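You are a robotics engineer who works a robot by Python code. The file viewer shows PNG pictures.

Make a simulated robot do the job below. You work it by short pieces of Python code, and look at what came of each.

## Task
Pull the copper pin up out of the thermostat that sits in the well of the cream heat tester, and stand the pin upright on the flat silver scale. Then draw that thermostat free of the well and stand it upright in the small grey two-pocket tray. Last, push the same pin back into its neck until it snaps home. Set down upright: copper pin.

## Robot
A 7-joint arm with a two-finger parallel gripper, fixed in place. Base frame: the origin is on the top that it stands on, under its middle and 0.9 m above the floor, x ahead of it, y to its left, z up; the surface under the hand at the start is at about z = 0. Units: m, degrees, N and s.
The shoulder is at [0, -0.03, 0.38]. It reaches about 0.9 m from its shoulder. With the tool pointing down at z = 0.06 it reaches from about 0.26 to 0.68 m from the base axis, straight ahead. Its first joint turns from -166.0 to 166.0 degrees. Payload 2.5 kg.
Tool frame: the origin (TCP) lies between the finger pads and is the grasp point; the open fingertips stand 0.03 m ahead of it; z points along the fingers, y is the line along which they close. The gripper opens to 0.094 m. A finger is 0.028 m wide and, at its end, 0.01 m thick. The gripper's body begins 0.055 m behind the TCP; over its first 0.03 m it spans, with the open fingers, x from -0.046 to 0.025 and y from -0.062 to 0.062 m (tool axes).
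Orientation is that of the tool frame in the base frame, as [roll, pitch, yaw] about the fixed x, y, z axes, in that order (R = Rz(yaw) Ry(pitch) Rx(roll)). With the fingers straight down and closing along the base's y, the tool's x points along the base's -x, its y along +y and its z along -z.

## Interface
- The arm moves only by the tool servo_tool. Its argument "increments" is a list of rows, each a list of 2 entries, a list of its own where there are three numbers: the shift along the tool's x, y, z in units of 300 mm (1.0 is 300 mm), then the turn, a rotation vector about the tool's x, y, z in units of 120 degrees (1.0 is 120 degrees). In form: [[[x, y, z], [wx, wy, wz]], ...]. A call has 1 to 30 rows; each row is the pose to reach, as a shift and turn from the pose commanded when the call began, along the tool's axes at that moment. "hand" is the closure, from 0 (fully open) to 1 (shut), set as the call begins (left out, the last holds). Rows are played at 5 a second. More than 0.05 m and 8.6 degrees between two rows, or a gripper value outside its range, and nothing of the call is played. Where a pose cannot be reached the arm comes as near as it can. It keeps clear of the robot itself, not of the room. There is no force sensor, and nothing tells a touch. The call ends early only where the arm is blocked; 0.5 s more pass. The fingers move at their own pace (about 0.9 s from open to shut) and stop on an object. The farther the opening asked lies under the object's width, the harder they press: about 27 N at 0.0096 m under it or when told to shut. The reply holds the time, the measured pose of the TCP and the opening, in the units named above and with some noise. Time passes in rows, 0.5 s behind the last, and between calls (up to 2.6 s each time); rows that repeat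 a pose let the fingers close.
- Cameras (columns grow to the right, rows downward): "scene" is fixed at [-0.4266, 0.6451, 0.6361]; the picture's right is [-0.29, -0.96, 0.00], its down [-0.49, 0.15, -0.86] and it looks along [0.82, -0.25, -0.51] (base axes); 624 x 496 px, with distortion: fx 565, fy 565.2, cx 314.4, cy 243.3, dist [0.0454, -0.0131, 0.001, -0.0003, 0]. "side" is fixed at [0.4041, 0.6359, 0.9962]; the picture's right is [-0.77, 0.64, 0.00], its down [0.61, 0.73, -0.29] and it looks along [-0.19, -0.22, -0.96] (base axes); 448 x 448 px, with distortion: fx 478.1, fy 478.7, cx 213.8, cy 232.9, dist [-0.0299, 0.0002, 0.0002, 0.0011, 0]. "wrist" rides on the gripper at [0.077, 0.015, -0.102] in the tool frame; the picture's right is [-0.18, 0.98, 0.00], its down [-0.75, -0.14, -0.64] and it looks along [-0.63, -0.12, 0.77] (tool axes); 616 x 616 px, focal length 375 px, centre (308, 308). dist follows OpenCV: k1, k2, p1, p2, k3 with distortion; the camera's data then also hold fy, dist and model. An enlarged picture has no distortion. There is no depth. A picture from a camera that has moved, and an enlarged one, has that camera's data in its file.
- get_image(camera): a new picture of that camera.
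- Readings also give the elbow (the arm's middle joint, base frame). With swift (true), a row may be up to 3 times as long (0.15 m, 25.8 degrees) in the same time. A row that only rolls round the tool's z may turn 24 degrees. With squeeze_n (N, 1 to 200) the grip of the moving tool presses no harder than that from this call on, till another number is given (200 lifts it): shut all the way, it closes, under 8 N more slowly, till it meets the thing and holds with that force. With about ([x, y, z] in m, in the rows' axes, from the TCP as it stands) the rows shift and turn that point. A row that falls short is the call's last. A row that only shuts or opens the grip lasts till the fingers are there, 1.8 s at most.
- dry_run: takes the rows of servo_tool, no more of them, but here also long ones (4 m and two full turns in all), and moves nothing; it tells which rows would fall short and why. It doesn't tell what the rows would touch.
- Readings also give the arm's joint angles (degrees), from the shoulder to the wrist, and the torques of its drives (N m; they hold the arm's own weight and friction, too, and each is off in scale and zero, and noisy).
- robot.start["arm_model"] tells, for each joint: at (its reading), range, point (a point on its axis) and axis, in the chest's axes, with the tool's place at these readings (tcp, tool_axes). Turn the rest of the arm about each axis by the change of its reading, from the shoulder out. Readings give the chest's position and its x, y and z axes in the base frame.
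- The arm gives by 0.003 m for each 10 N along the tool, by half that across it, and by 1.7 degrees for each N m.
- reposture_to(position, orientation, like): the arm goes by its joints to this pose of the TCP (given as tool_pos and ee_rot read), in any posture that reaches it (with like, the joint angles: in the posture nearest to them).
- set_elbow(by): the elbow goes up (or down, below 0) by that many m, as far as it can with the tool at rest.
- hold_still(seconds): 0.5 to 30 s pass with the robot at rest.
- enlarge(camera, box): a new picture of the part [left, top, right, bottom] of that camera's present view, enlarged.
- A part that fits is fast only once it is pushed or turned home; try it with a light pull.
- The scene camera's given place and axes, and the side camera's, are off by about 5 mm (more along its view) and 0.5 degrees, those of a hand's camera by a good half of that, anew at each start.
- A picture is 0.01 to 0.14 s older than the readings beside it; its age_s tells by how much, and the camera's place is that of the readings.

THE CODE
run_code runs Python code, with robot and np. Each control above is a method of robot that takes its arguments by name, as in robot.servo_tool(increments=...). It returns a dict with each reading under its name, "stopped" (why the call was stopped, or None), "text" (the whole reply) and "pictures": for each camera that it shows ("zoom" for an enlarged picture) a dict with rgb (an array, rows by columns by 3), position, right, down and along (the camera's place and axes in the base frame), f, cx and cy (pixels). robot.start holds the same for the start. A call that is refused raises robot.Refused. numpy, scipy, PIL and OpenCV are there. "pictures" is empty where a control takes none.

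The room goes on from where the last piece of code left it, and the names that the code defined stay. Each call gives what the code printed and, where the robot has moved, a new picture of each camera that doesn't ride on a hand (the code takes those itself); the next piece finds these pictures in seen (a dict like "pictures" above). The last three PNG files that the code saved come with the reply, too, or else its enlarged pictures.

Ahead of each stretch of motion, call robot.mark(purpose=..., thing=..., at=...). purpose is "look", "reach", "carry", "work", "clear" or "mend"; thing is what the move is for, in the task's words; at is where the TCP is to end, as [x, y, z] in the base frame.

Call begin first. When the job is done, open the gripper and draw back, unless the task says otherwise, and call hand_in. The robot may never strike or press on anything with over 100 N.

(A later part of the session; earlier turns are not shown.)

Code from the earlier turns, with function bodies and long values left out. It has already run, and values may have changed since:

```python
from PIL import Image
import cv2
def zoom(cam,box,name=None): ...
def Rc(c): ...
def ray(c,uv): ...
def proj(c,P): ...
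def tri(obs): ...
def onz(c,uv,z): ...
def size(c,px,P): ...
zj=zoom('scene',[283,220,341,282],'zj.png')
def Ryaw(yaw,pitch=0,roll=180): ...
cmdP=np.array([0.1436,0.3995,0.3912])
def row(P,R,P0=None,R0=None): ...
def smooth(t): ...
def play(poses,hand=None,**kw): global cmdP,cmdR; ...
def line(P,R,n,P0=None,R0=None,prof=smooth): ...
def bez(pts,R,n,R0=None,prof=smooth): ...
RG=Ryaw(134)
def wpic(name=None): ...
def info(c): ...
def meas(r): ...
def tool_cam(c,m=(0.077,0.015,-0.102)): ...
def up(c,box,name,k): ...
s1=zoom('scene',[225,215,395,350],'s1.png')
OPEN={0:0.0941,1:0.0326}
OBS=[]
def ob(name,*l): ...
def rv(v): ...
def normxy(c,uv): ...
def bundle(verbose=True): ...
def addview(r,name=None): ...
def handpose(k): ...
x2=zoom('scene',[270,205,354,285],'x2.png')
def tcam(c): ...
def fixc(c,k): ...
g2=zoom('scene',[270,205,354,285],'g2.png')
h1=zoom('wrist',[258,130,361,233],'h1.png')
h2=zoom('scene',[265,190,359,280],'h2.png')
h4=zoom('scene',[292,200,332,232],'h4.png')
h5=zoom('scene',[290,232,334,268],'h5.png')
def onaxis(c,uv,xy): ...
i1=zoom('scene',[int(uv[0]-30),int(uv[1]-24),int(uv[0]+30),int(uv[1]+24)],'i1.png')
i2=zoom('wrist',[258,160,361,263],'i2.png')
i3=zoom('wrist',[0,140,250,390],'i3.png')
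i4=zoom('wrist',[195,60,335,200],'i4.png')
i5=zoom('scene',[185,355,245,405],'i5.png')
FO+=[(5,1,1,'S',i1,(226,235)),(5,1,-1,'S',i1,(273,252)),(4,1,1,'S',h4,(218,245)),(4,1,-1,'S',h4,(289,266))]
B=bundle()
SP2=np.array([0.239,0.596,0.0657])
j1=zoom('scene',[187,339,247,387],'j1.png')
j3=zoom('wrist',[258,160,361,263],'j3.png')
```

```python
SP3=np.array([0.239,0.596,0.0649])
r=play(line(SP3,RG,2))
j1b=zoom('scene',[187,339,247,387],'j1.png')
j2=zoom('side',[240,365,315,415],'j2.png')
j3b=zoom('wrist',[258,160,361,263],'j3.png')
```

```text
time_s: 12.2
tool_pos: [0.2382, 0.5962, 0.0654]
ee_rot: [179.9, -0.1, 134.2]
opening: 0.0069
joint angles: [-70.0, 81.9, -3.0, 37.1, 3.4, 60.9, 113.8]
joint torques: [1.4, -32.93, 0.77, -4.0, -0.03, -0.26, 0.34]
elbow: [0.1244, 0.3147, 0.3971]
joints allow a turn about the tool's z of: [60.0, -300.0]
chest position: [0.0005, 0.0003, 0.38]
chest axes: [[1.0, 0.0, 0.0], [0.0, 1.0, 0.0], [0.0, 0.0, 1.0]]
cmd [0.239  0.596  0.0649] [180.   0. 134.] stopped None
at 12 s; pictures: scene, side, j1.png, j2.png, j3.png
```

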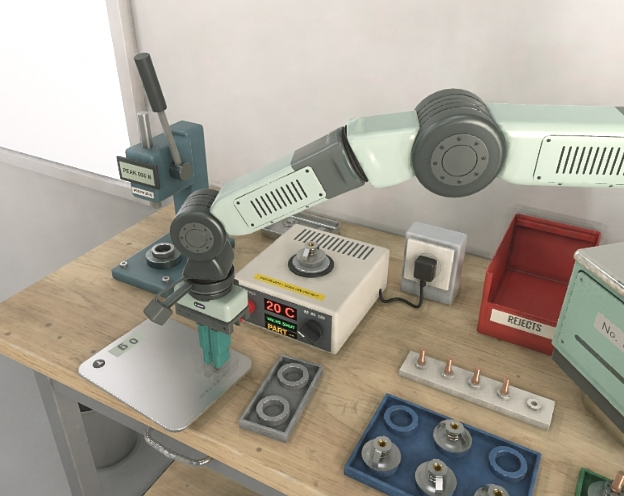

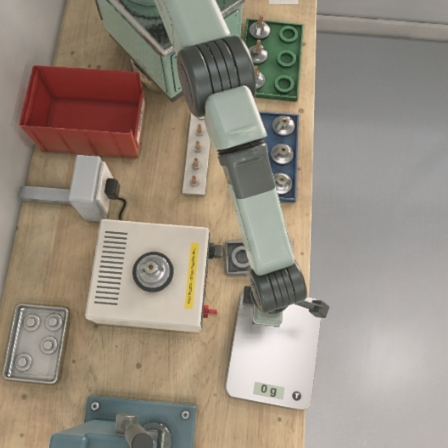

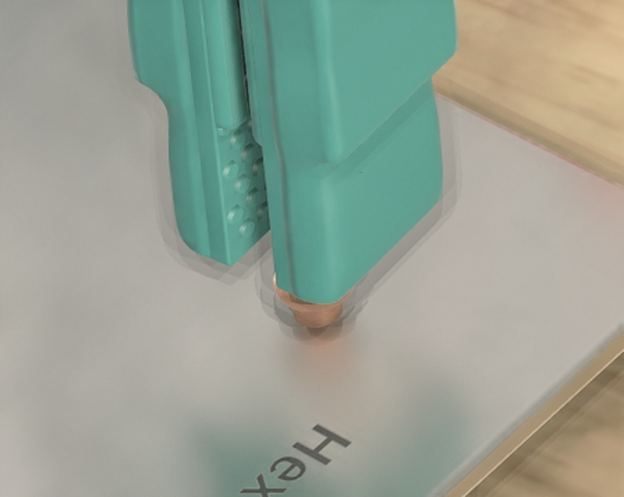

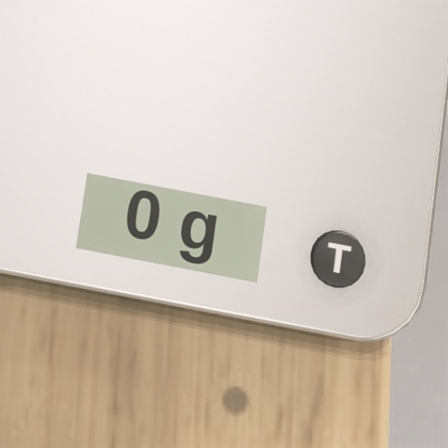

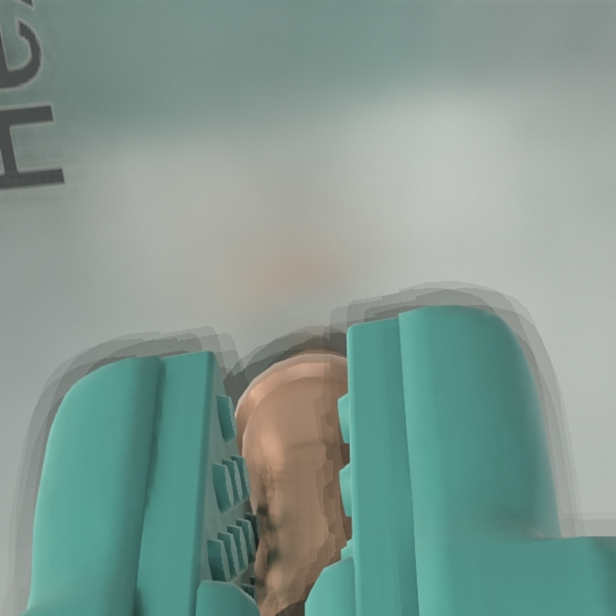

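```python
def shift(a,b,box):
    l,t,rr,bb=box
    A=cv2.cvtColor(a['rgb'],cv2.COLOR_RGB2GRAY).astype(np.float32);Bq=cv2.cvtColor(b['rgb'],cv2.COLOR_RGB2GRAY).astype(np.float32)
    T_=A[t:bb,l:rr];res=cv2.matchTemplate(Bq,T_,cv2.TM_CCOEFF_NORMED);_,mx,_,(x,y)=cv2.minMaxLoc(res)
    def sub(m,c,p): return 0.5*(m-p)/(m-2*c+p)
    dx=sub(res[y,x-1],res[y,x],res[y,x+1]) if 0<x<res.shape[1]-1 else 0
    dy=sub(res[y-1,x],res[y,x],res[y+1,x]) if 0<y<res.shape[0]-1 else 0
    return np.array([x+dx-l,y+dy-t,mx])
print(shift(j1,j1b,(170,150,440,320)),shift(j3,j3b,(5,90,80,200)))
print(shift(i1,j1b,(170,120,440,290)),shift(i2,j3b,(15,65,85,165)))
k=addview(r)
j4=zoom('scene',[205,362,229,382],'j4.png')
j5=zoom('wrist',[195,60,335,200],'j5.png')
```

```text
[-0.064  -0.2566  0.9974] [ 0.0455 -0.1688  0.9971]
[ 3.248  29.9864  0.9836] [-8.7988 32.3124  0.9781]
at 12 s; pictures: j4.png, j5.png
```

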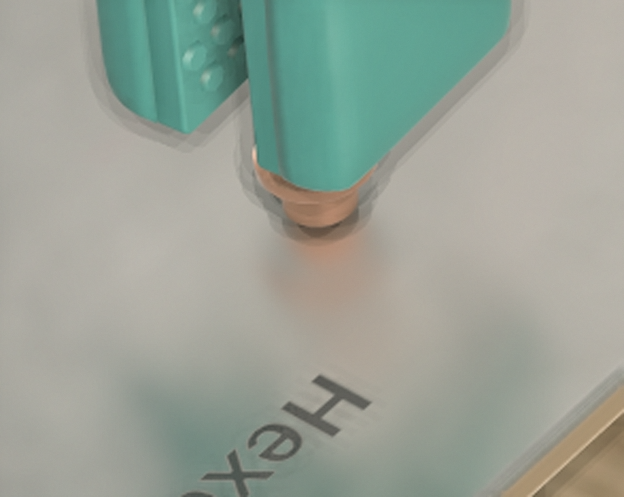

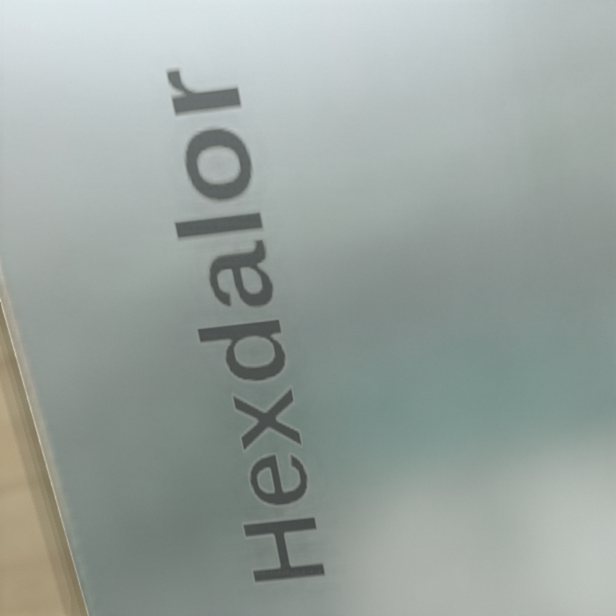

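```python
ob('o',(6,j5,(219,164)));ob('H1b',(6,j5,(324,570)));ob('H1t',(6,j5,(254,576)));ob('rb',(6,j5,(240,97)));ob('dt',(6,j5,(199,335)))
FO+=[(6,1,1,'S',j4,(187,133)),(6,1,-1,'S',j4,(257,160))];OPEN[6]=0.0072
B=bundle(False)
for n in ['o','H1b','H1t','rb','dt']: print(n,B['X'][n])
for h,c,uv in((4,h4,(311.5,350)),(5,i1,(316,283)),(6,j4,(320,204))):
    Ph,Rh=B['hands'][h];Pw=Ph+Rh@np.array([0.0007,0,0.046]);print(h,Ph,onaxis(fixc(c,'S'),uv,Pw[:2]))
# copper profile in the hovering picture
def redness(c):
    a=c['rgb'].astype(float);return (a[...,0]-a[...,1])
for c in (i1,j1b):
    Rr=redness(c);print([ (y,round(Rr[y,290:360].mean(),1)) for y in range(290,440,6)])
r2=robot.get_image(camera='side');print(r2['text'])
j6=zoom('scene',[100,325,150,365],'j6.png')
Image.fromarray(np.clip((cv2.GaussianBlur(np.hstack([redness(i1),redness(j1b)]),(0,0),1.5)+10)*6,0,255).astype(np.uint8)).save('red.png')
```

```text
o [0.1927 0.624  0.0184]
H1b [0.2159 0.6001 0.0184]
H1t [0.2109 0.5961 0.0185]
rb [0.192  0.629  0.0183]
dt [0.1972 0.6119 0.0184]
4 [0.3671 0.41   0.2251] (np.float64(0.17828714602472628), np.float64(9.074927228151962e-06))
5 [0.2389 0.596  0.0717] (np.float64(0.02461837910789555), np.float64(-0.00033328973140978887))
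6 [0.239  0.596  0.0658] (np.float64(0.01895953981220666), np.float64(-0.00018229571560511476))
[(290, np.float64(23.5)), (296, np.float64(12.1)), (302, np.float64(1.9)), (308, np.float64(2.2)), (314, np.float64(3.2)), (320, np.float64(3.6)), (326, np.float64(3.6)), (332, np.float64(3.7)), (338, np.float64(4.2)), (344, np.float64(6.1)), (350, np.float64(8.4)), (356, np.float64(11.0)), (362, np.float64(13.1)), (368, np.float64(14.3)), (374, np.float64(14.5)), (380, np.float64(14.3)), (386, np.float64(13.7)), (392, np.float64(13.0)), (398, np.float64(13.0)), (404, np.float64(11.7)), (410, np.float64(10.6)), (416, np.float64(9.3)), (422, np.float64(8.3)), (428, np.float64(5.4)), (434, np.float64(3.9))]
[(290, np.float64(-50.1)), (296, np.float64(-36.5)), (302, np.float64(-3.9)), (308, np.float64(26.9)), (314, np.float64(24.3)), (320, np.float64(21.7)), (326, np.float64(15.8)), (332, np.float64(15.8)), (338, np.float64(18.5)), (344, np.float64(20.0)), (350, np.float64(18.7)), (356, np.float64(16.9)), (362, np.float64(15.6)), (368, np.float64(14.5)), (374, np.float64(13.2)), (380, np.float64(11.6)), (386, np.float64(9.7)), (392, np.float64(8.4)), (398, np.float64(7.4)), (404, np.float64(6.8)), (410, np.float64(6.2)), (416, np.float64(5.8)), (422, np.float64(5.0)), (428, np.float64(3.1)), (434, np.float64(2.1))]
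taken
at 12 s; pictures: j6.png, red.png
```

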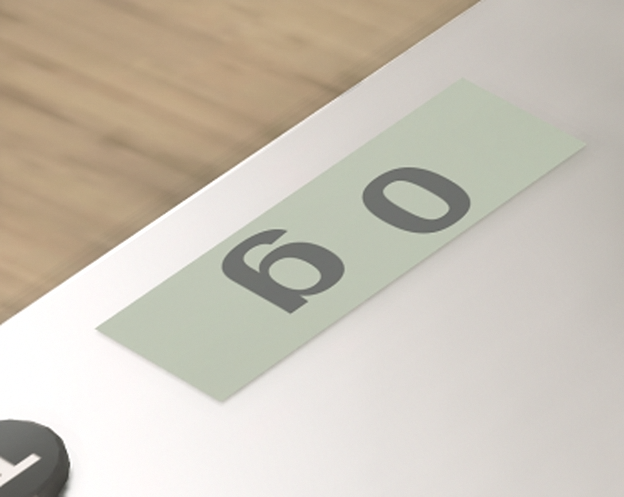

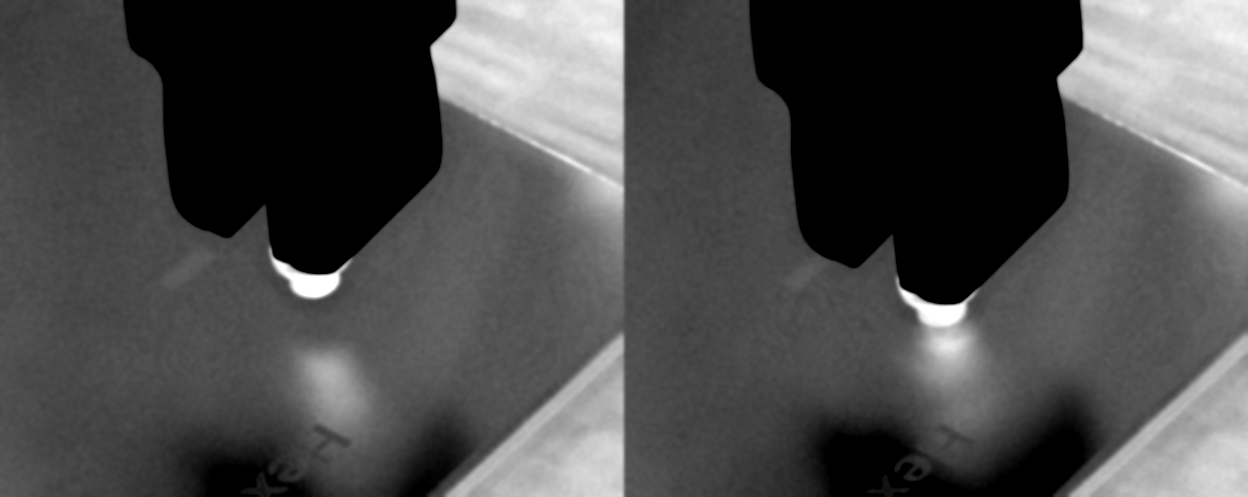

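```python
SP4=np.array([0.239,0.596,0.0641])
r=play(line(SP4,RG,2)+[(SP4,RG)])
j1c=zoom('scene',[187,339,247,387],'j1.png')
j2=zoom('side',[240,365,315,415],'j2.png')
j3c=zoom('wrist',[258,160,361,263],'j3.png')
print(shift(j1b,j1c,(170,150,440,320)),shift(j3b,j3c,(5,90,80,200)),shift(j3b,j3c,(240,340,345,450)))
```

```text
time_s: 12.9
tool_pos: [0.2382, 0.5963, 0.0651]
ee_rot: [179.9, -0.1, 134.2]
opening: 0.0069
joint angles: [-70.0, 82.0, -3.0, 37.0, 3.4, 61.0, 113.8]
joint torques: [1.07, -31.66, 0.37, -3.4, -0.08, -0.4, 0.38]
elbow: [0.1257, 0.3133, 0.3903]
joints allow a turn about the tool's z of: [60.0, -300.0]
chest position: [0.0005, 0.0003, 0.38]
chest axes: [[1.0, 0.0, 0.0], [0.0, 1.0, 0.0], [0.0, 0.0, 1.0]]
cmd [0.239  0.596  0.0641] [180.   0. 134.] stopped None
[-0.4609  1.6272  0.993 ] [-1.44    2.6665  0.9918] [-0.0056  0.0488  0.9976]
at 13 s; pictures: scene, side, j1.png, j2.png, j3.png
```

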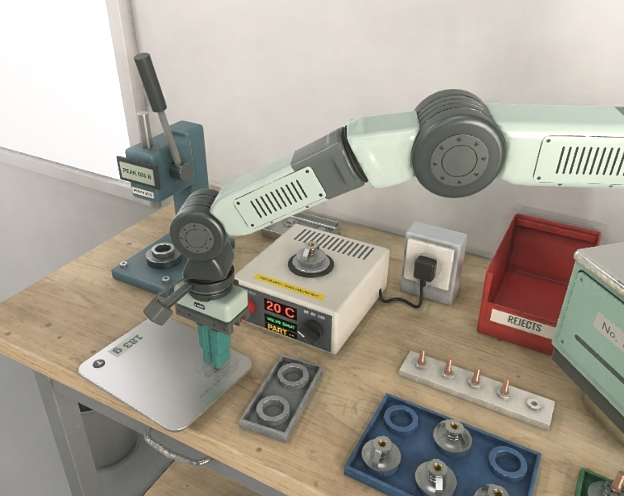

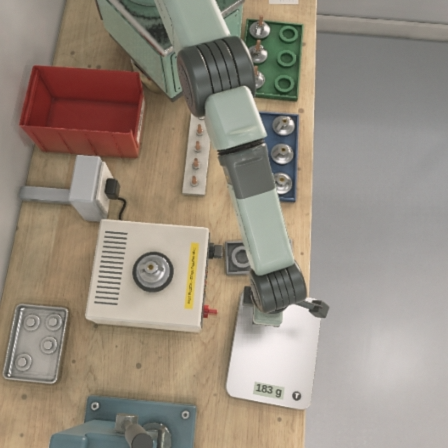

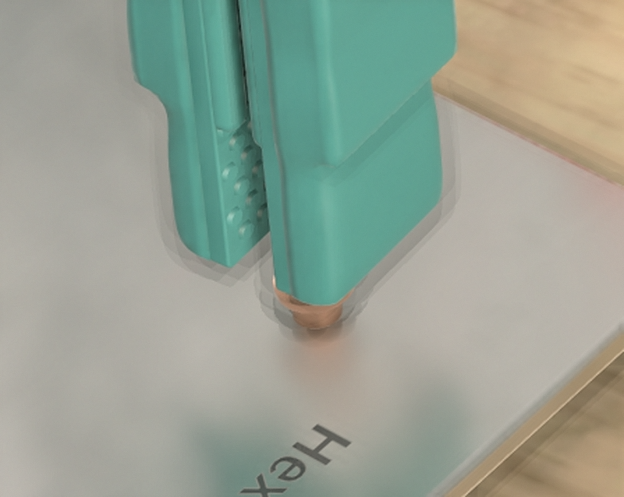

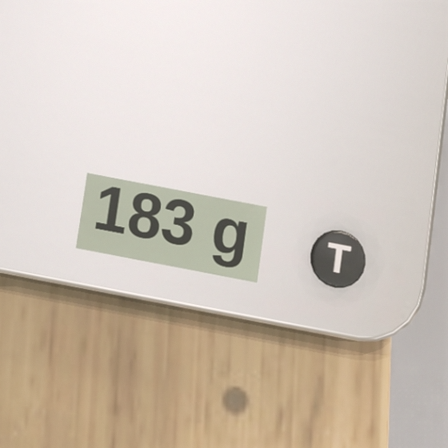

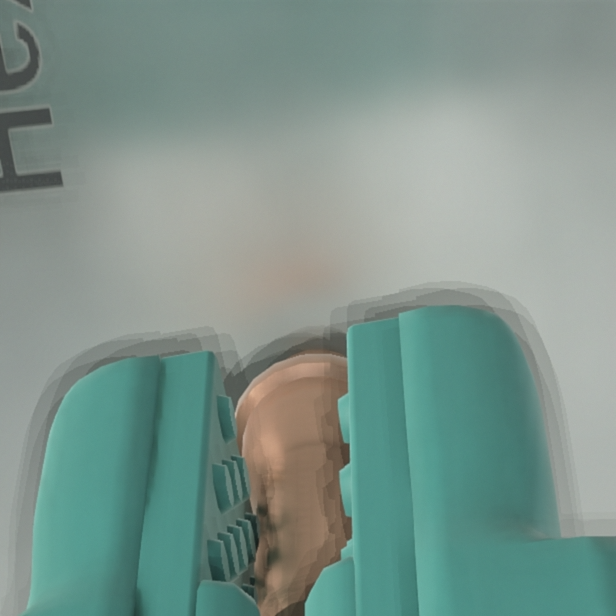

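```python
robot.mark(purpose='clear',thing='copper pin',at=[0.239,0.596,0.12])
r=play([(SP4,RG)],hand=0.55)
k=addview(r);print(k,handpose(k)[0])
l1=zoom('scene',[187,335,247,383],'l1.png')
l2=zoom('side',[240,365,315,415],'l2.png')
l3=zoom('wrist',[258,180,361,283],'l3.png')
```

```text
time_s: 13.7
tool_pos: [0.2395, 0.5946, 0.0637]
ee_rot: [179.9, -0.1, 134.2]
opening: 0.0429
joint angles: [-70.0, 82.0, -3.0, 37.1, 3.4, 60.8, 113.8]
joint torques: [0.6, -33.63, 0.6, -4.04, -0.08, -0.31, 0.32]
elbow: [0.1257, 0.3133, 0.3903]
joints allow a turn about the tool's z of: [60.0, -300.0]
chest position: [0.0005, 0.0003, 0.38]
chest axes: [[1.0, 0.0, 0.0], [0.0, 1.0, 0.0], [0.0, 0.0, 1.0]]
cmd [0.239  0.596  0.0641] [180.   0. 134.] stopped None
7 [0.2386 0.5963 0.065 ]
at 14 s; pictures: scene, side, l1.png, l2.png, l3.png
```

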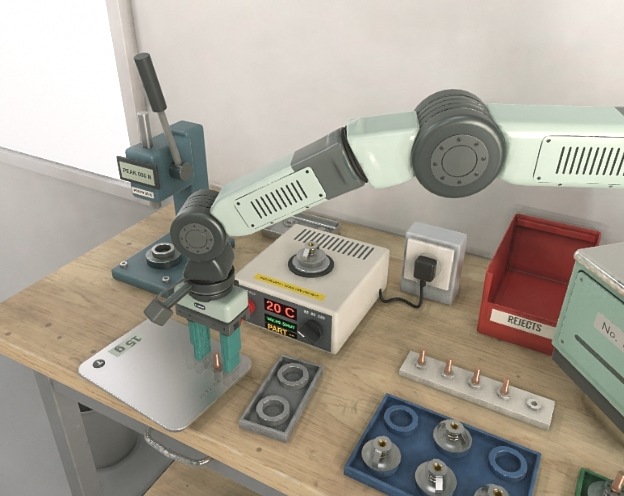

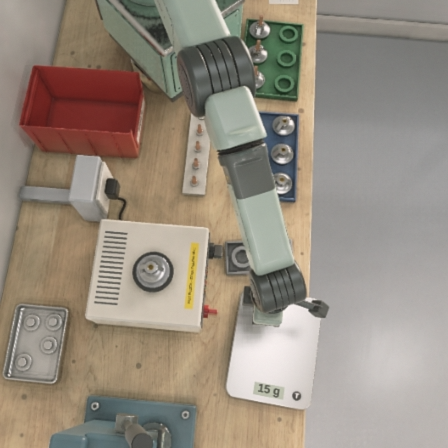

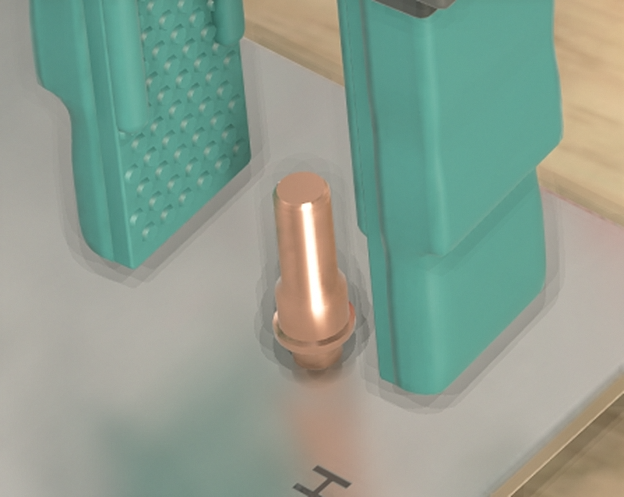

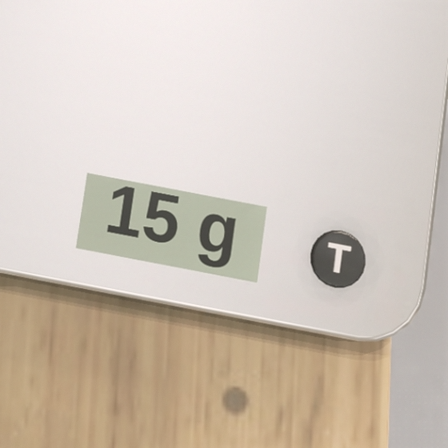

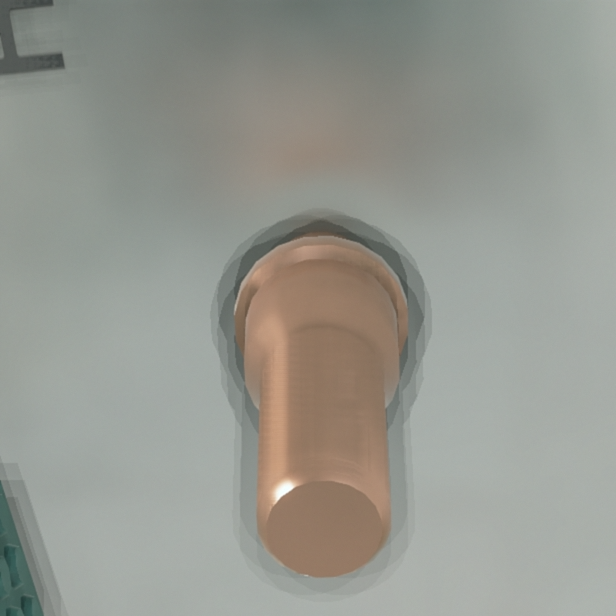

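```python
TG=np.array([0.3660,0.4108,0.1510])
path=bez([cmdP,[0.239,0.596,0.24],[0.366,0.4108,0.28],TG],RG,17)
print(np.array([p for p,_ in path]))
robot.mark(purpose='reach',thing='thermostat in the well of the heat tester',at=list(TG))
r=play(path)
k=addview(r);print(k,handpose(k)[0])
m1=zoom('wrist',[220,160,400,340],'m1.png')
m2=zoom('scene',[270,215,354,285],'m2.png')
m3=zoom('scene',[187,335,247,383],'m3.png')
```

```text
[[0.239  0.596  0.0677]
 [0.2393 0.5956 0.0781]
 [0.2403 0.5941 0.0941]
 [0.2429 0.5904 0.1147]
 [0.2478 0.5832 0.1382]
 [0.2557 0.5716 0.1627]
 [0.2669 0.5552 0.1857]
 [0.2811 0.5345 0.2051]
 [0.2975 0.5106 0.2191]
 [0.315  0.4851 0.2262]
 [0.3322 0.4601 0.2252]
 [0.3471 0.4383 0.2156]
 [0.3577 0.4229 0.1991]
 [0.3633 0.4147 0.1806]
 [0.3655 0.4116 0.165 ]
 [0.366  0.4109 0.1546]
 [0.366  0.4108 0.151 ]]
time_s: 17.4
tool_pos: [0.3664, 0.4114, 0.1513]
ee_rot: [179.9, -0.1, 134.2]
opening: 0.0429
joint angles: [-51.4, 54.5, -1.9, 81.1, 2.3, 44.3, 94.5]
joint torques: [1.22, -28.79, 0.06, -3.19, -0.09, -0.32, 0.39]
elbow: [0.2003, 0.2196, 0.563]
joints allow a turn about the tool's z of: [110.0, -310.0]
chest position: [0.0005, 0.0003, 0.38]
chest axes: [[1.0, 0.0, 0.0], [0.0, 1.0, 0.0], [0.0, 0.0, 1.0]]
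cmd [0.366  0.4108 0.151 ] [180.   0. 134.] stopped None
8 [0.3669 0.4119 0.1516]
at 17 s; pictures: scene, side, m1.png, m2.png, m3.png
```

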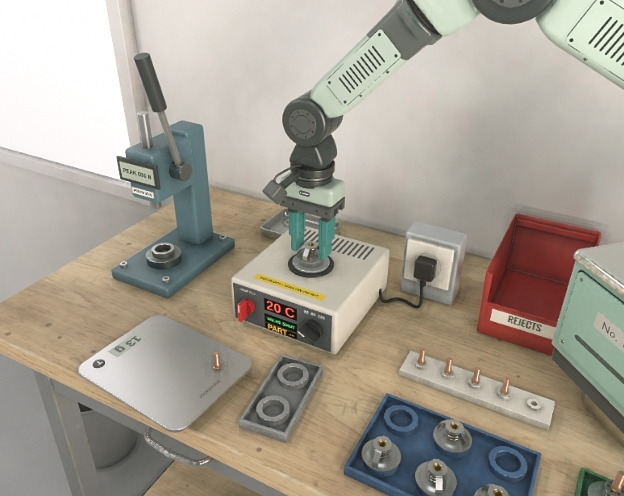

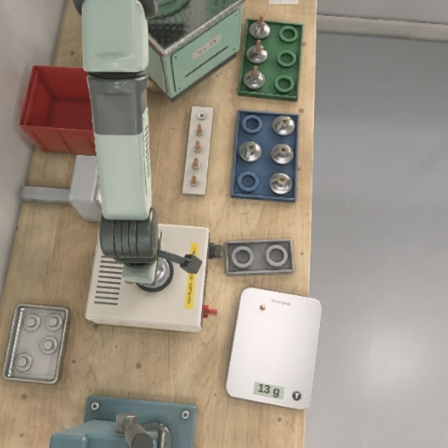

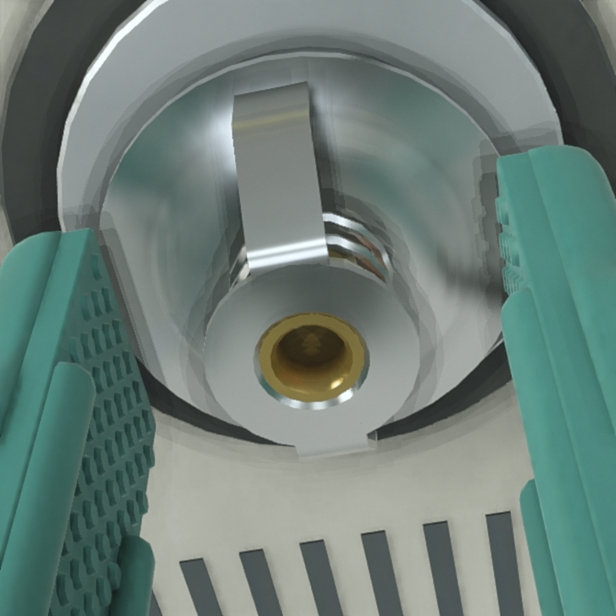

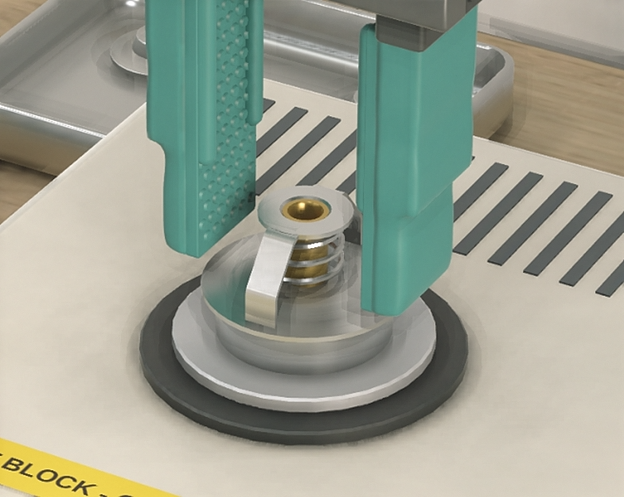

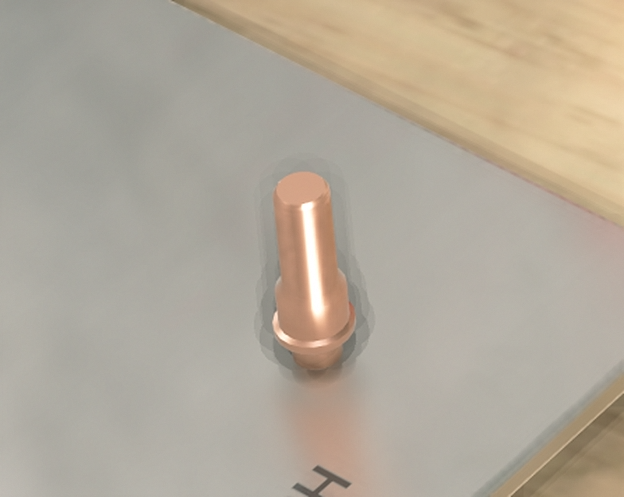

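```python
def circ_tool(c,pts,z):
    P=np.array([onz(c,p,z)[:2] for p in pts])
    A=np.c_[2*P,np.ones(len(P))];s=np.linalg.lstsq(A,(P**2).sum(1),rcond=None)[0]
    rad=np.sqrt(s[2]+s[0]**2+s[1]**2);return s[:2],rad,np.abs(np.linalg.norm(P-s[:2],axis=1)-rad).max()
for z in (0.0135,0.0147,0.016):
    print(z,circ_tool(tcam(m1),[(204,358),(420,350),(240,290),(385,285),(250,430),(395,420),(310,264)],z))
print(circ_tool(tcam(m1),[(102,220),(150,110),(310,53),(470,120),(505,340)],0.0352))
print(onz(tcam(m1),(93,229),0.0295),onz(tcam(m1),(498,156),0.0295))
```

```text
0.0135 (array([0.0022, 0.0005]), np.float64(0.011328347316645644), np.float64(0.00030687750303276355))
0.0147 (array([0.0014, 0.0004]), np.float64(0.011450137463436686), np.float64(0.0003101767182754102))
0.016 (array([0.0006, 0.0002]), np.float64(0.011582076789126986), np.float64(0.00031375086812162646))
(array([0.0009, 0.0001]), np.float64(0.025379981538880145), np.float64(0.0006647276605909955))
[ 0.0133 -0.0221  0.0295] [0.0137 0.0224 0.0295]
at 17 s; pictures: none, as the robot has not moved
```

```python
r=play([(TG,RG)],hand=1.0)
n0=zoom('wrist',[220,160,400,340],'n0.png')
if 0.017<r['opening']<0.026:
    robot.mark(purpose='work',thing='thermostat',at=list(TG+[0,0,0.045]))
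    r=play(line(TG+[0,0,0.045],RG,10,prof=lambda t: smooth(t**1.4)))
    k=addview(r);print(k,handpose(k)[0])
    n1=zoom('wrist',[220,160,400,340],'n1.png')
    n2=zoom('scene',[265,200,359,280],'n2.png')
```

```text
time_s: 18.2
tool_pos: [0.3665, 0.4115, 0.1514]
ee_rot: [179.8, -0.1, 134.2]
opening: 0.0215
joint angles: [-51.4, 54.5, -1.9, 81.1, 2.3, 44.3, 94.5]
joint torques: [0.82, -28.71, 0.23, -2.67, 0.01, -0.28, 0.35]
elbow: [0.2003, 0.2196, 0.563]
joints allow a turn about the tool's z of: [110.0, -310.0]
chest position: [0.0005, 0.0003, 0.38]
chest axes: [[1.0, 0.0, 0.0], [0.0, 1.0, 0.0], [0.0, 0.0, 1.0]]
cmd [0.366  0.4108 0.151 ] [180.   0. 134.] stopped None
time_s: 20.6
tool_pos: [0.367, 0.4105, 0.1959]
ee_rot: [179.8, -0.1, 134.2]
opening: 0.0
joint angles: [-51.6, 49.8, -2.2, 81.5, 2.3, 48.6, 94.5]
joint torques: [1.0, -26.92, 0.19, -3.6, 0.0, -0.21, 0.36]
elbow: [0.1895, 0.2061, 0.5881]
joints allow a turn about the tool's z of: [110.0, -310.0]
chest position: [0.0005, 0.0003, 0.38]
chest axes: [[1.0, 0.0, 0.0], [0.0, 1.0, 0.0], [0.0, 0.0, 1.0]]
cmd [0.366  0.4108 0.196 ] [180.   0. 134.] stopped None
9 [0.366  0.4114 0.1975]
at 21 s; pictures: scene, side, n0.png, n1.png, n2.png
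```

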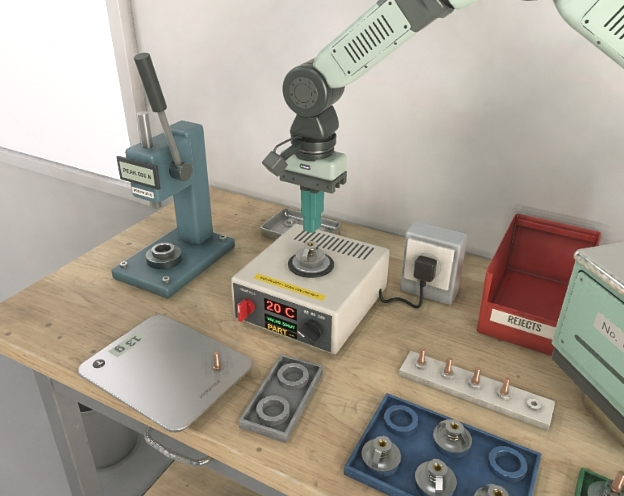

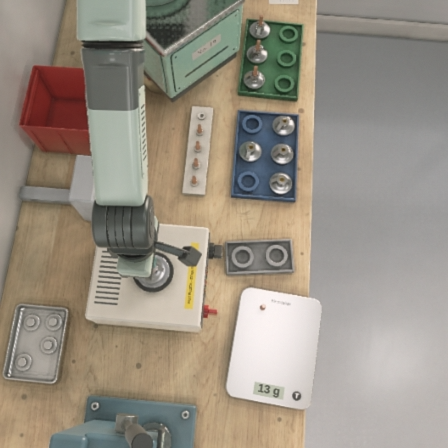

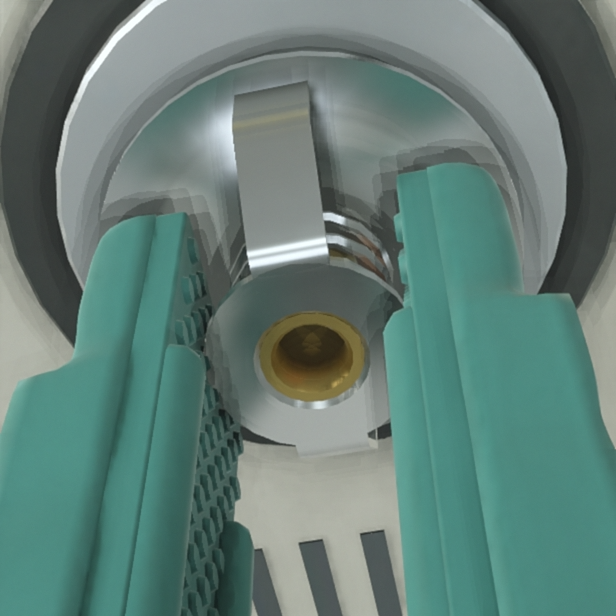

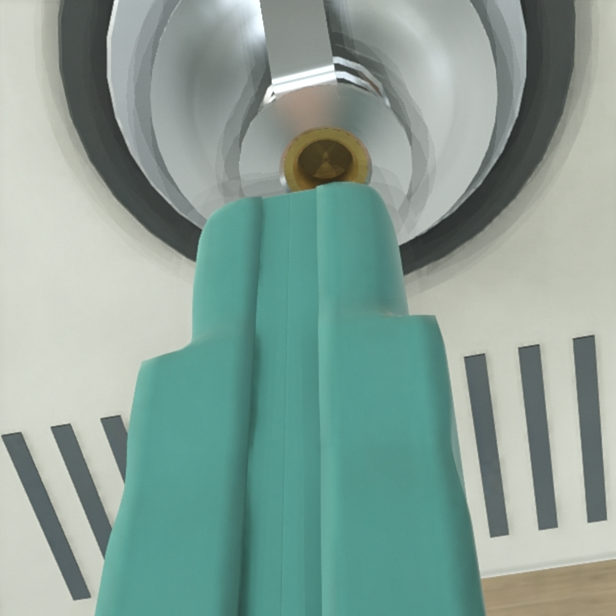

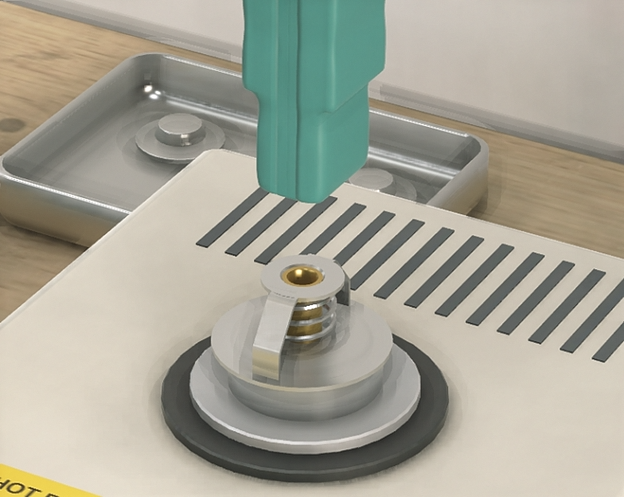

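```python
h5b=zoom('scene',[290,232,334,268],'h5b.png')
print('neck',shift(h5,h5b,(215,130,385,220)),'flange',shift(h5,h5b,(100,330,480,440)),'vents',shift(h5,h5b,(50,40,200,150)))
s1b=zoom('scene',[225,215,395,350],'s1b.png')
print(shift(s1,s1b,(100,200,380,330)))
o1=zoom('scene',[285,245,337,283],'o1.png')
```

```text
neck [-8.2464 -2.0389  0.9345] flange [-3.9957 -1.9813  0.9624] vents [-0.0017 -0.0014  0.9996]
[-0.001   0.0032  0.9997]
at 21 s; pictures: h5b.png, s1b.png, o1.png
```

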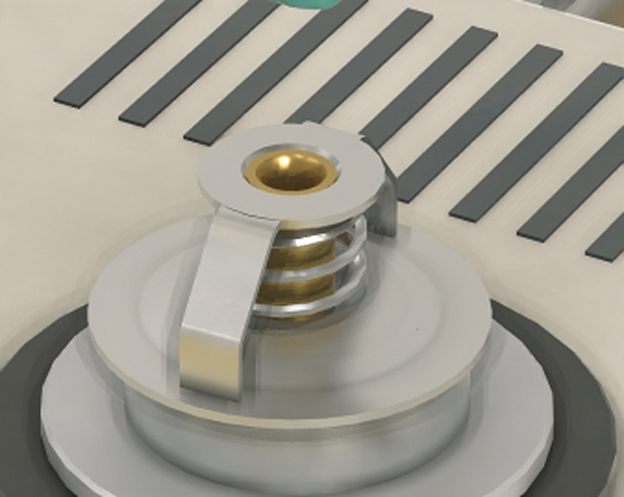

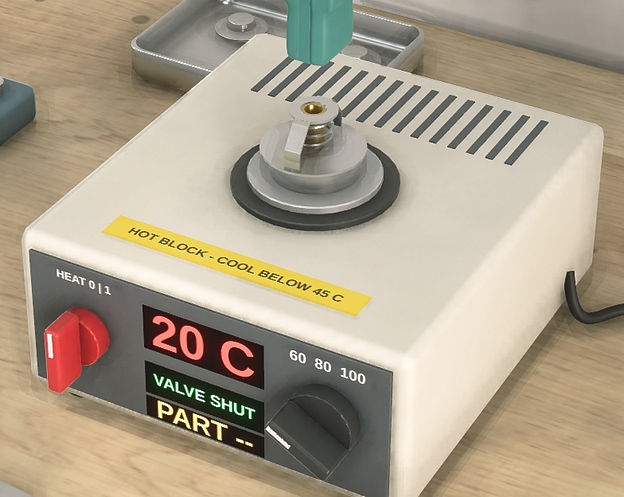

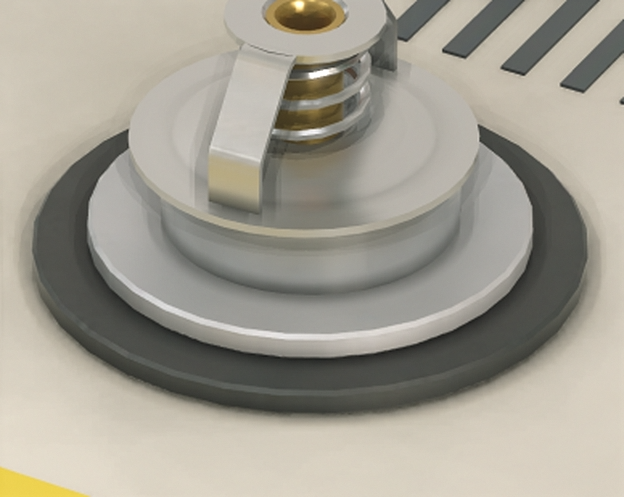

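```python
def reproj(c,ref):
    # same camera pose, other f/cx/cy -> resample c to ref's intrinsics
    s=ref['f']/c['f'];M=np.array([[s,0,ref['cx']-s*c['cx']],[0,s,ref['cy']-s*c['cy']]])
    d=dict(ref);d['rgb']=cv2.warpAffine(c['rgb'],M,ref['rgb'].shape[1::-1],flags=cv2.INTER_CUBIC);return d
for nm,c in (('zj',zj),('x2',x2),('g2',g2),('h2',h2),('m2',m2),('n2',n2),('h5b',h5b)):
    q=reproj(c,h5);print(nm,'strap',shift(h5,q,(170,300,260,410)),'rim',shift(h5,q,(200,405,400,440)),'left edge',shift(h5,q,(80,300,130,380)))
a=h5['rgb'].astype(int);b=h5b['rgb'].astype(int)
Image.fromarray(np.dstack([a.mean(2),b.mean(2),b.mean(2)]).astype(np.uint8)).resize((1248,994),Image.BICUBIC).save('diff.png')
o2=zoom('wrist',[235,110,389,264],'o2.png')
o3=zoom('side',[115,232,190,307],'o3.png')
```

```text
zj strap [-1.9257 -0.0882  0.9541] rim [-2.1154 -0.0471  0.9213] left edge [-1.8826  1.0339  0.9819]
x2 strap [-2.0922  0.9067  0.9347] rim [-1.6827 -0.0019  0.8476] left edge [-1.7968  0.9451  0.9734]
g2 strap [-1.3373  0.8264  0.9354] rim [-0.5643  0.4757  0.8277] left edge [-1.5421  1.0106  0.9702]
h2 strap [-1.1382  0.5034  0.9314] rim [-0.7884 -0.1683  0.8363] left edge [-1.1773 -0.1917  0.9596]
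m2 strap [-0.1871  1.1254  0.8298] rim [-0.1544  0.3359  0.8618] left edge [483.6381 -35.4548   0.8113]
n2 strap [-4.0794  0.8688  0.9102] rim [-8.5909 -1.8709  0.8252] left edge [-8.8515  5.3712  0.943 ]
h5b strap [-3.2891 -0.8186  0.9756] rim [-7.7112 -2.2658  0.9729] left edge [-8.3197  4.7439  0.9455]
at 21 s; pictures: diff.png, o2.png, o3.png
```

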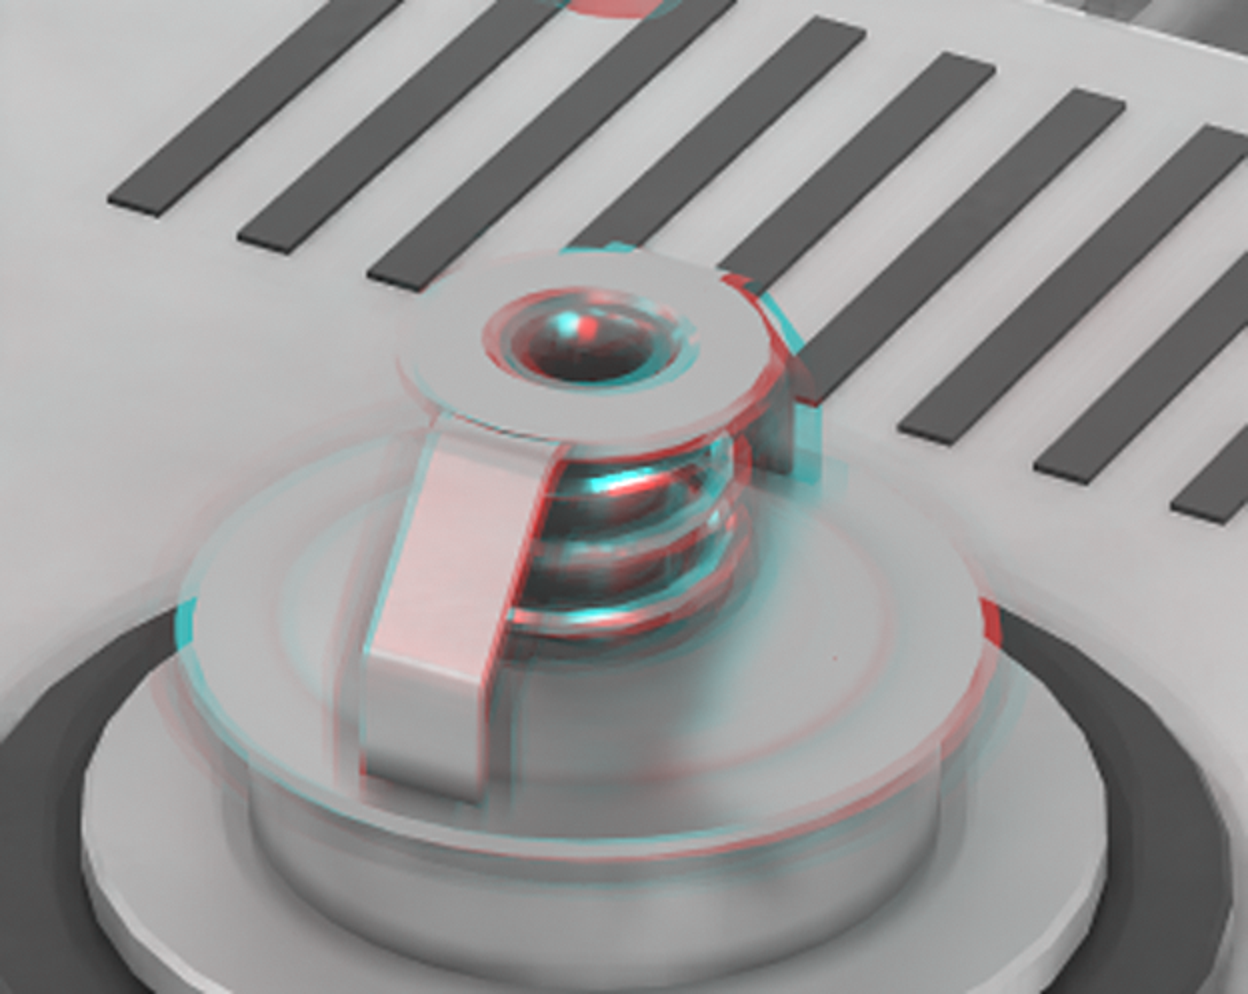

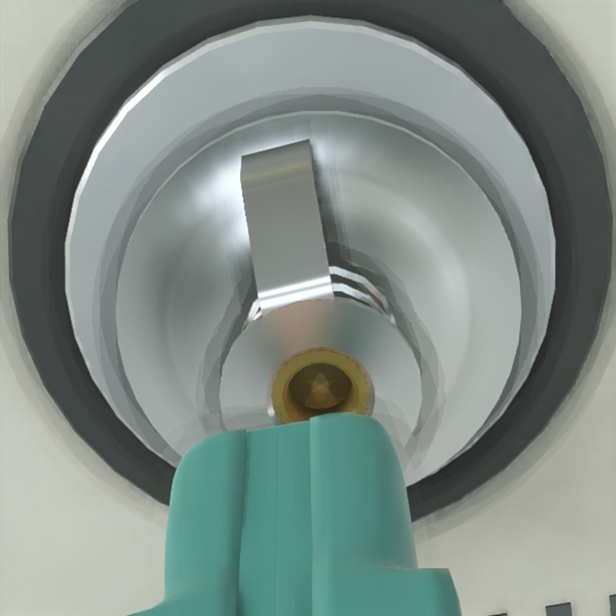

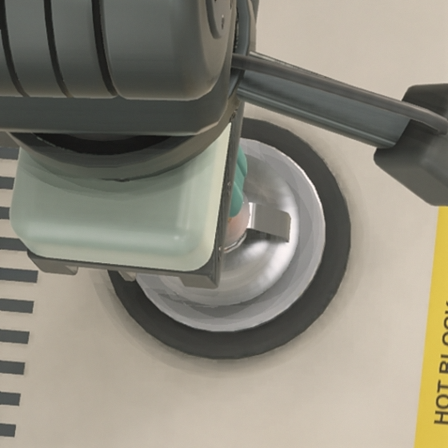

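```python
cc=circ_tool(tcam(o2),[(220,395),(421,395),(240,330),(400,335),(320,299)],0.196-0.1366);print(cc)
cf=circ_tool(tcam(o2),[(116,310),(522,300),(316,112),(170,170),(465,170)],0.196-0.116);print(cf)
TG2=TG+RG@np.array([0.0005,0.0008,0]);TG2[2]=0.1476
print(TG2)
robot.mark(purpose='mend',thing='thermostat',at=list(TG2))
r=play(line(TG2,RG,8,prof=lambda t: smooth(t**1.5)),hand=0.58)
k=addview(r);print(k,handpose(k)[0])
p1=zoom('wrist',[220,160,400,340],'p1.png')
p2=zoom('scene',[285,225,339,275],'p2.png')
```

```text
(array([0.0017, 0.0021]), np.float64(0.01132044471596992), np.float64(0.0002984557396425707))
(array([0.0014, 0.002 ]), np.float64(0.02489799997473153), np.float64(0.00028331983072919786))
[0.3662 0.4117 0.1476]
time_s: 22.9
tool_pos: [0.3658, 0.4128, 0.1477]
ee_rot: [179.9, -0.1, 134.2]
opening: 0.0386
joint angles: [-51.7, 55.0, -2.2, 80.8, 2.7, 44.1, 94.4]
joint torques: [1.26, -29.1, 0.7, -3.42, 0.01, -0.27, 0.39]
elbow: [0.1995, 0.2201, 0.5585]
joints allow a turn about the tool's z of: [110.0, -310.0]
chest position: [0.0005, 0.0003, 0.38]
chest axes: [[1.0, 0.0, 0.0], [0.0, 1.0, 0.0], [0.0, 0.0, 1.0]]
cmd [0.3662 0.4117 0.1476] [180.   0. 134.] stopped None
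10 [0.3661 0.4125 0.1473]
at 23 s; pictures: scene, side, p1.png, p2.png
```

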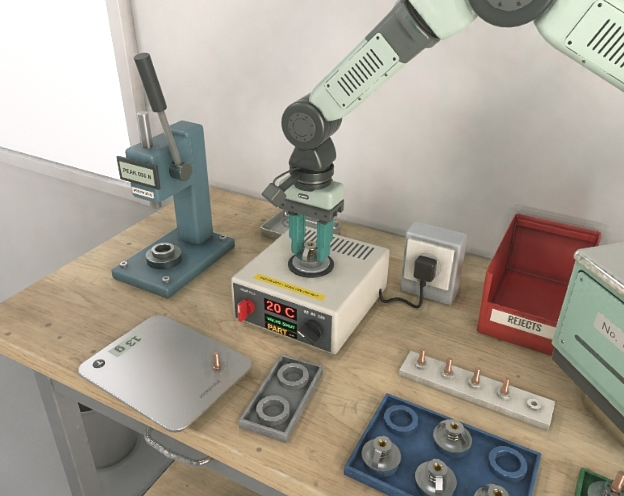

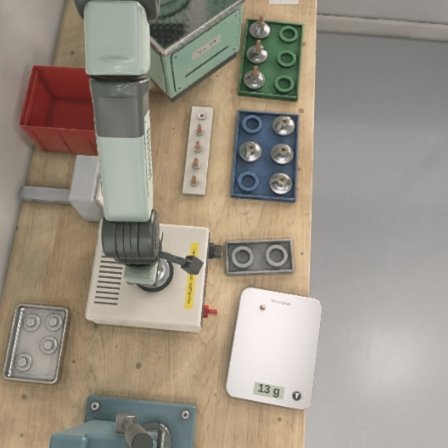

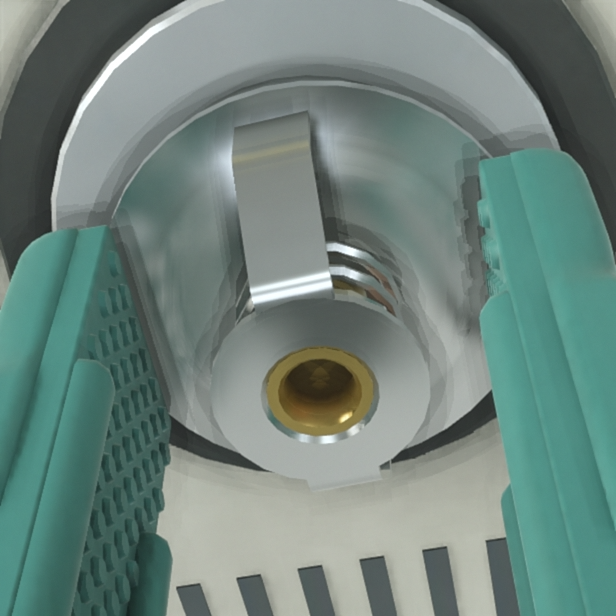

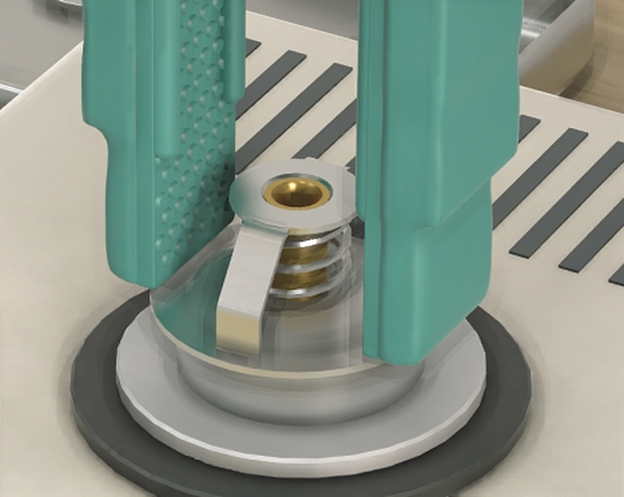

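```python
print(circ_tool(tcam(p1),[(211,392),(430,385),(240,322),(400,318),(250,458),(400,452),(320,299)],0.011))
TG3=TG2+RG@np.array([0.0,0.0006,0])
r=play([(TG3,RG)],hand=1.0)
q0=zoom('wrist',[220,160,400,340],'q0.png');q0s=zoom('scene',[285,225,339,275])
robot.mark(purpose='work',thing='thermostat',at=list(TG3+[0,0,0.04]))
r=play(line(TG3+[0,0,0.006],RG,5))
q1=zoom('wrist',[220,160,400,340],'q1.png');q1s=zoom('scene',[285,225,339,275],'q1s.png')
print(shift(q0,q1,(265,345,380,440)),shift(q0s,q1s,(210,300,270,360)))
```

```text
(array([-0.    ,  0.0009]), np.float64(0.01147091100894318), np.float64(0.0003825951063466358))
time_s: 23.7
tool_pos: [0.3659, 0.4128, 0.148]
ee_rot: [179.9, -0.1, 134.1]
opening: 0.0214
joint angles: [-51.7, 55.0, -2.2, 80.8, 2.7, 44.1, 94.4]
joint torques: [1.09, -28.05, 0.51, -3.23, -0.04, -0.27, 0.36]
elbow: [0.1995, 0.2201, 0.5585]
joints allow a turn about the tool's z of: [110.0, -310.0]
chest position: [0.0005, 0.0003, 0.38]
chest axes: [[1.0, 0.0, 0.0], [0.0, 1.0, 0.0], [0.0, 0.0, 1.0]]
cmd [0.3667 0.4121 0.1476] [180.   0. 134.] stopped None
time_s: 24.9
tool_pos: [0.3669, 0.413, 0.1531]
ee_rot: [179.8, -0.1, 134.1]
opening: 0.0214
joint angles: [-51.7, 54.4, -2.2, 80.8, 2.7, 44.6, 94.3]
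joint torques: [0.56, -29.16, 0.53, -2.97, 0.05, -0.14, 0.38]
elbow: [0.2005, 0.219, 0.5634]
joints allow a turn about the tool's z of: [110.0, -310.0]
chest position: [0.0005, 0.0003, 0.38]
chest axes: [[1.0, 0.0, 0.0], [0.0, 1.0, 0.0], [0.0, 0.0, 1.0]]
cmd [0.3667 0.4121 0.1536] [180.   0. 134.] stopped None
[-0.0106  0.0052  0.9977] [  0.1877 -29.8445   0.9917]
at 25 s; pictures: scene, side, q0.png, q1.png, q1s.png
```

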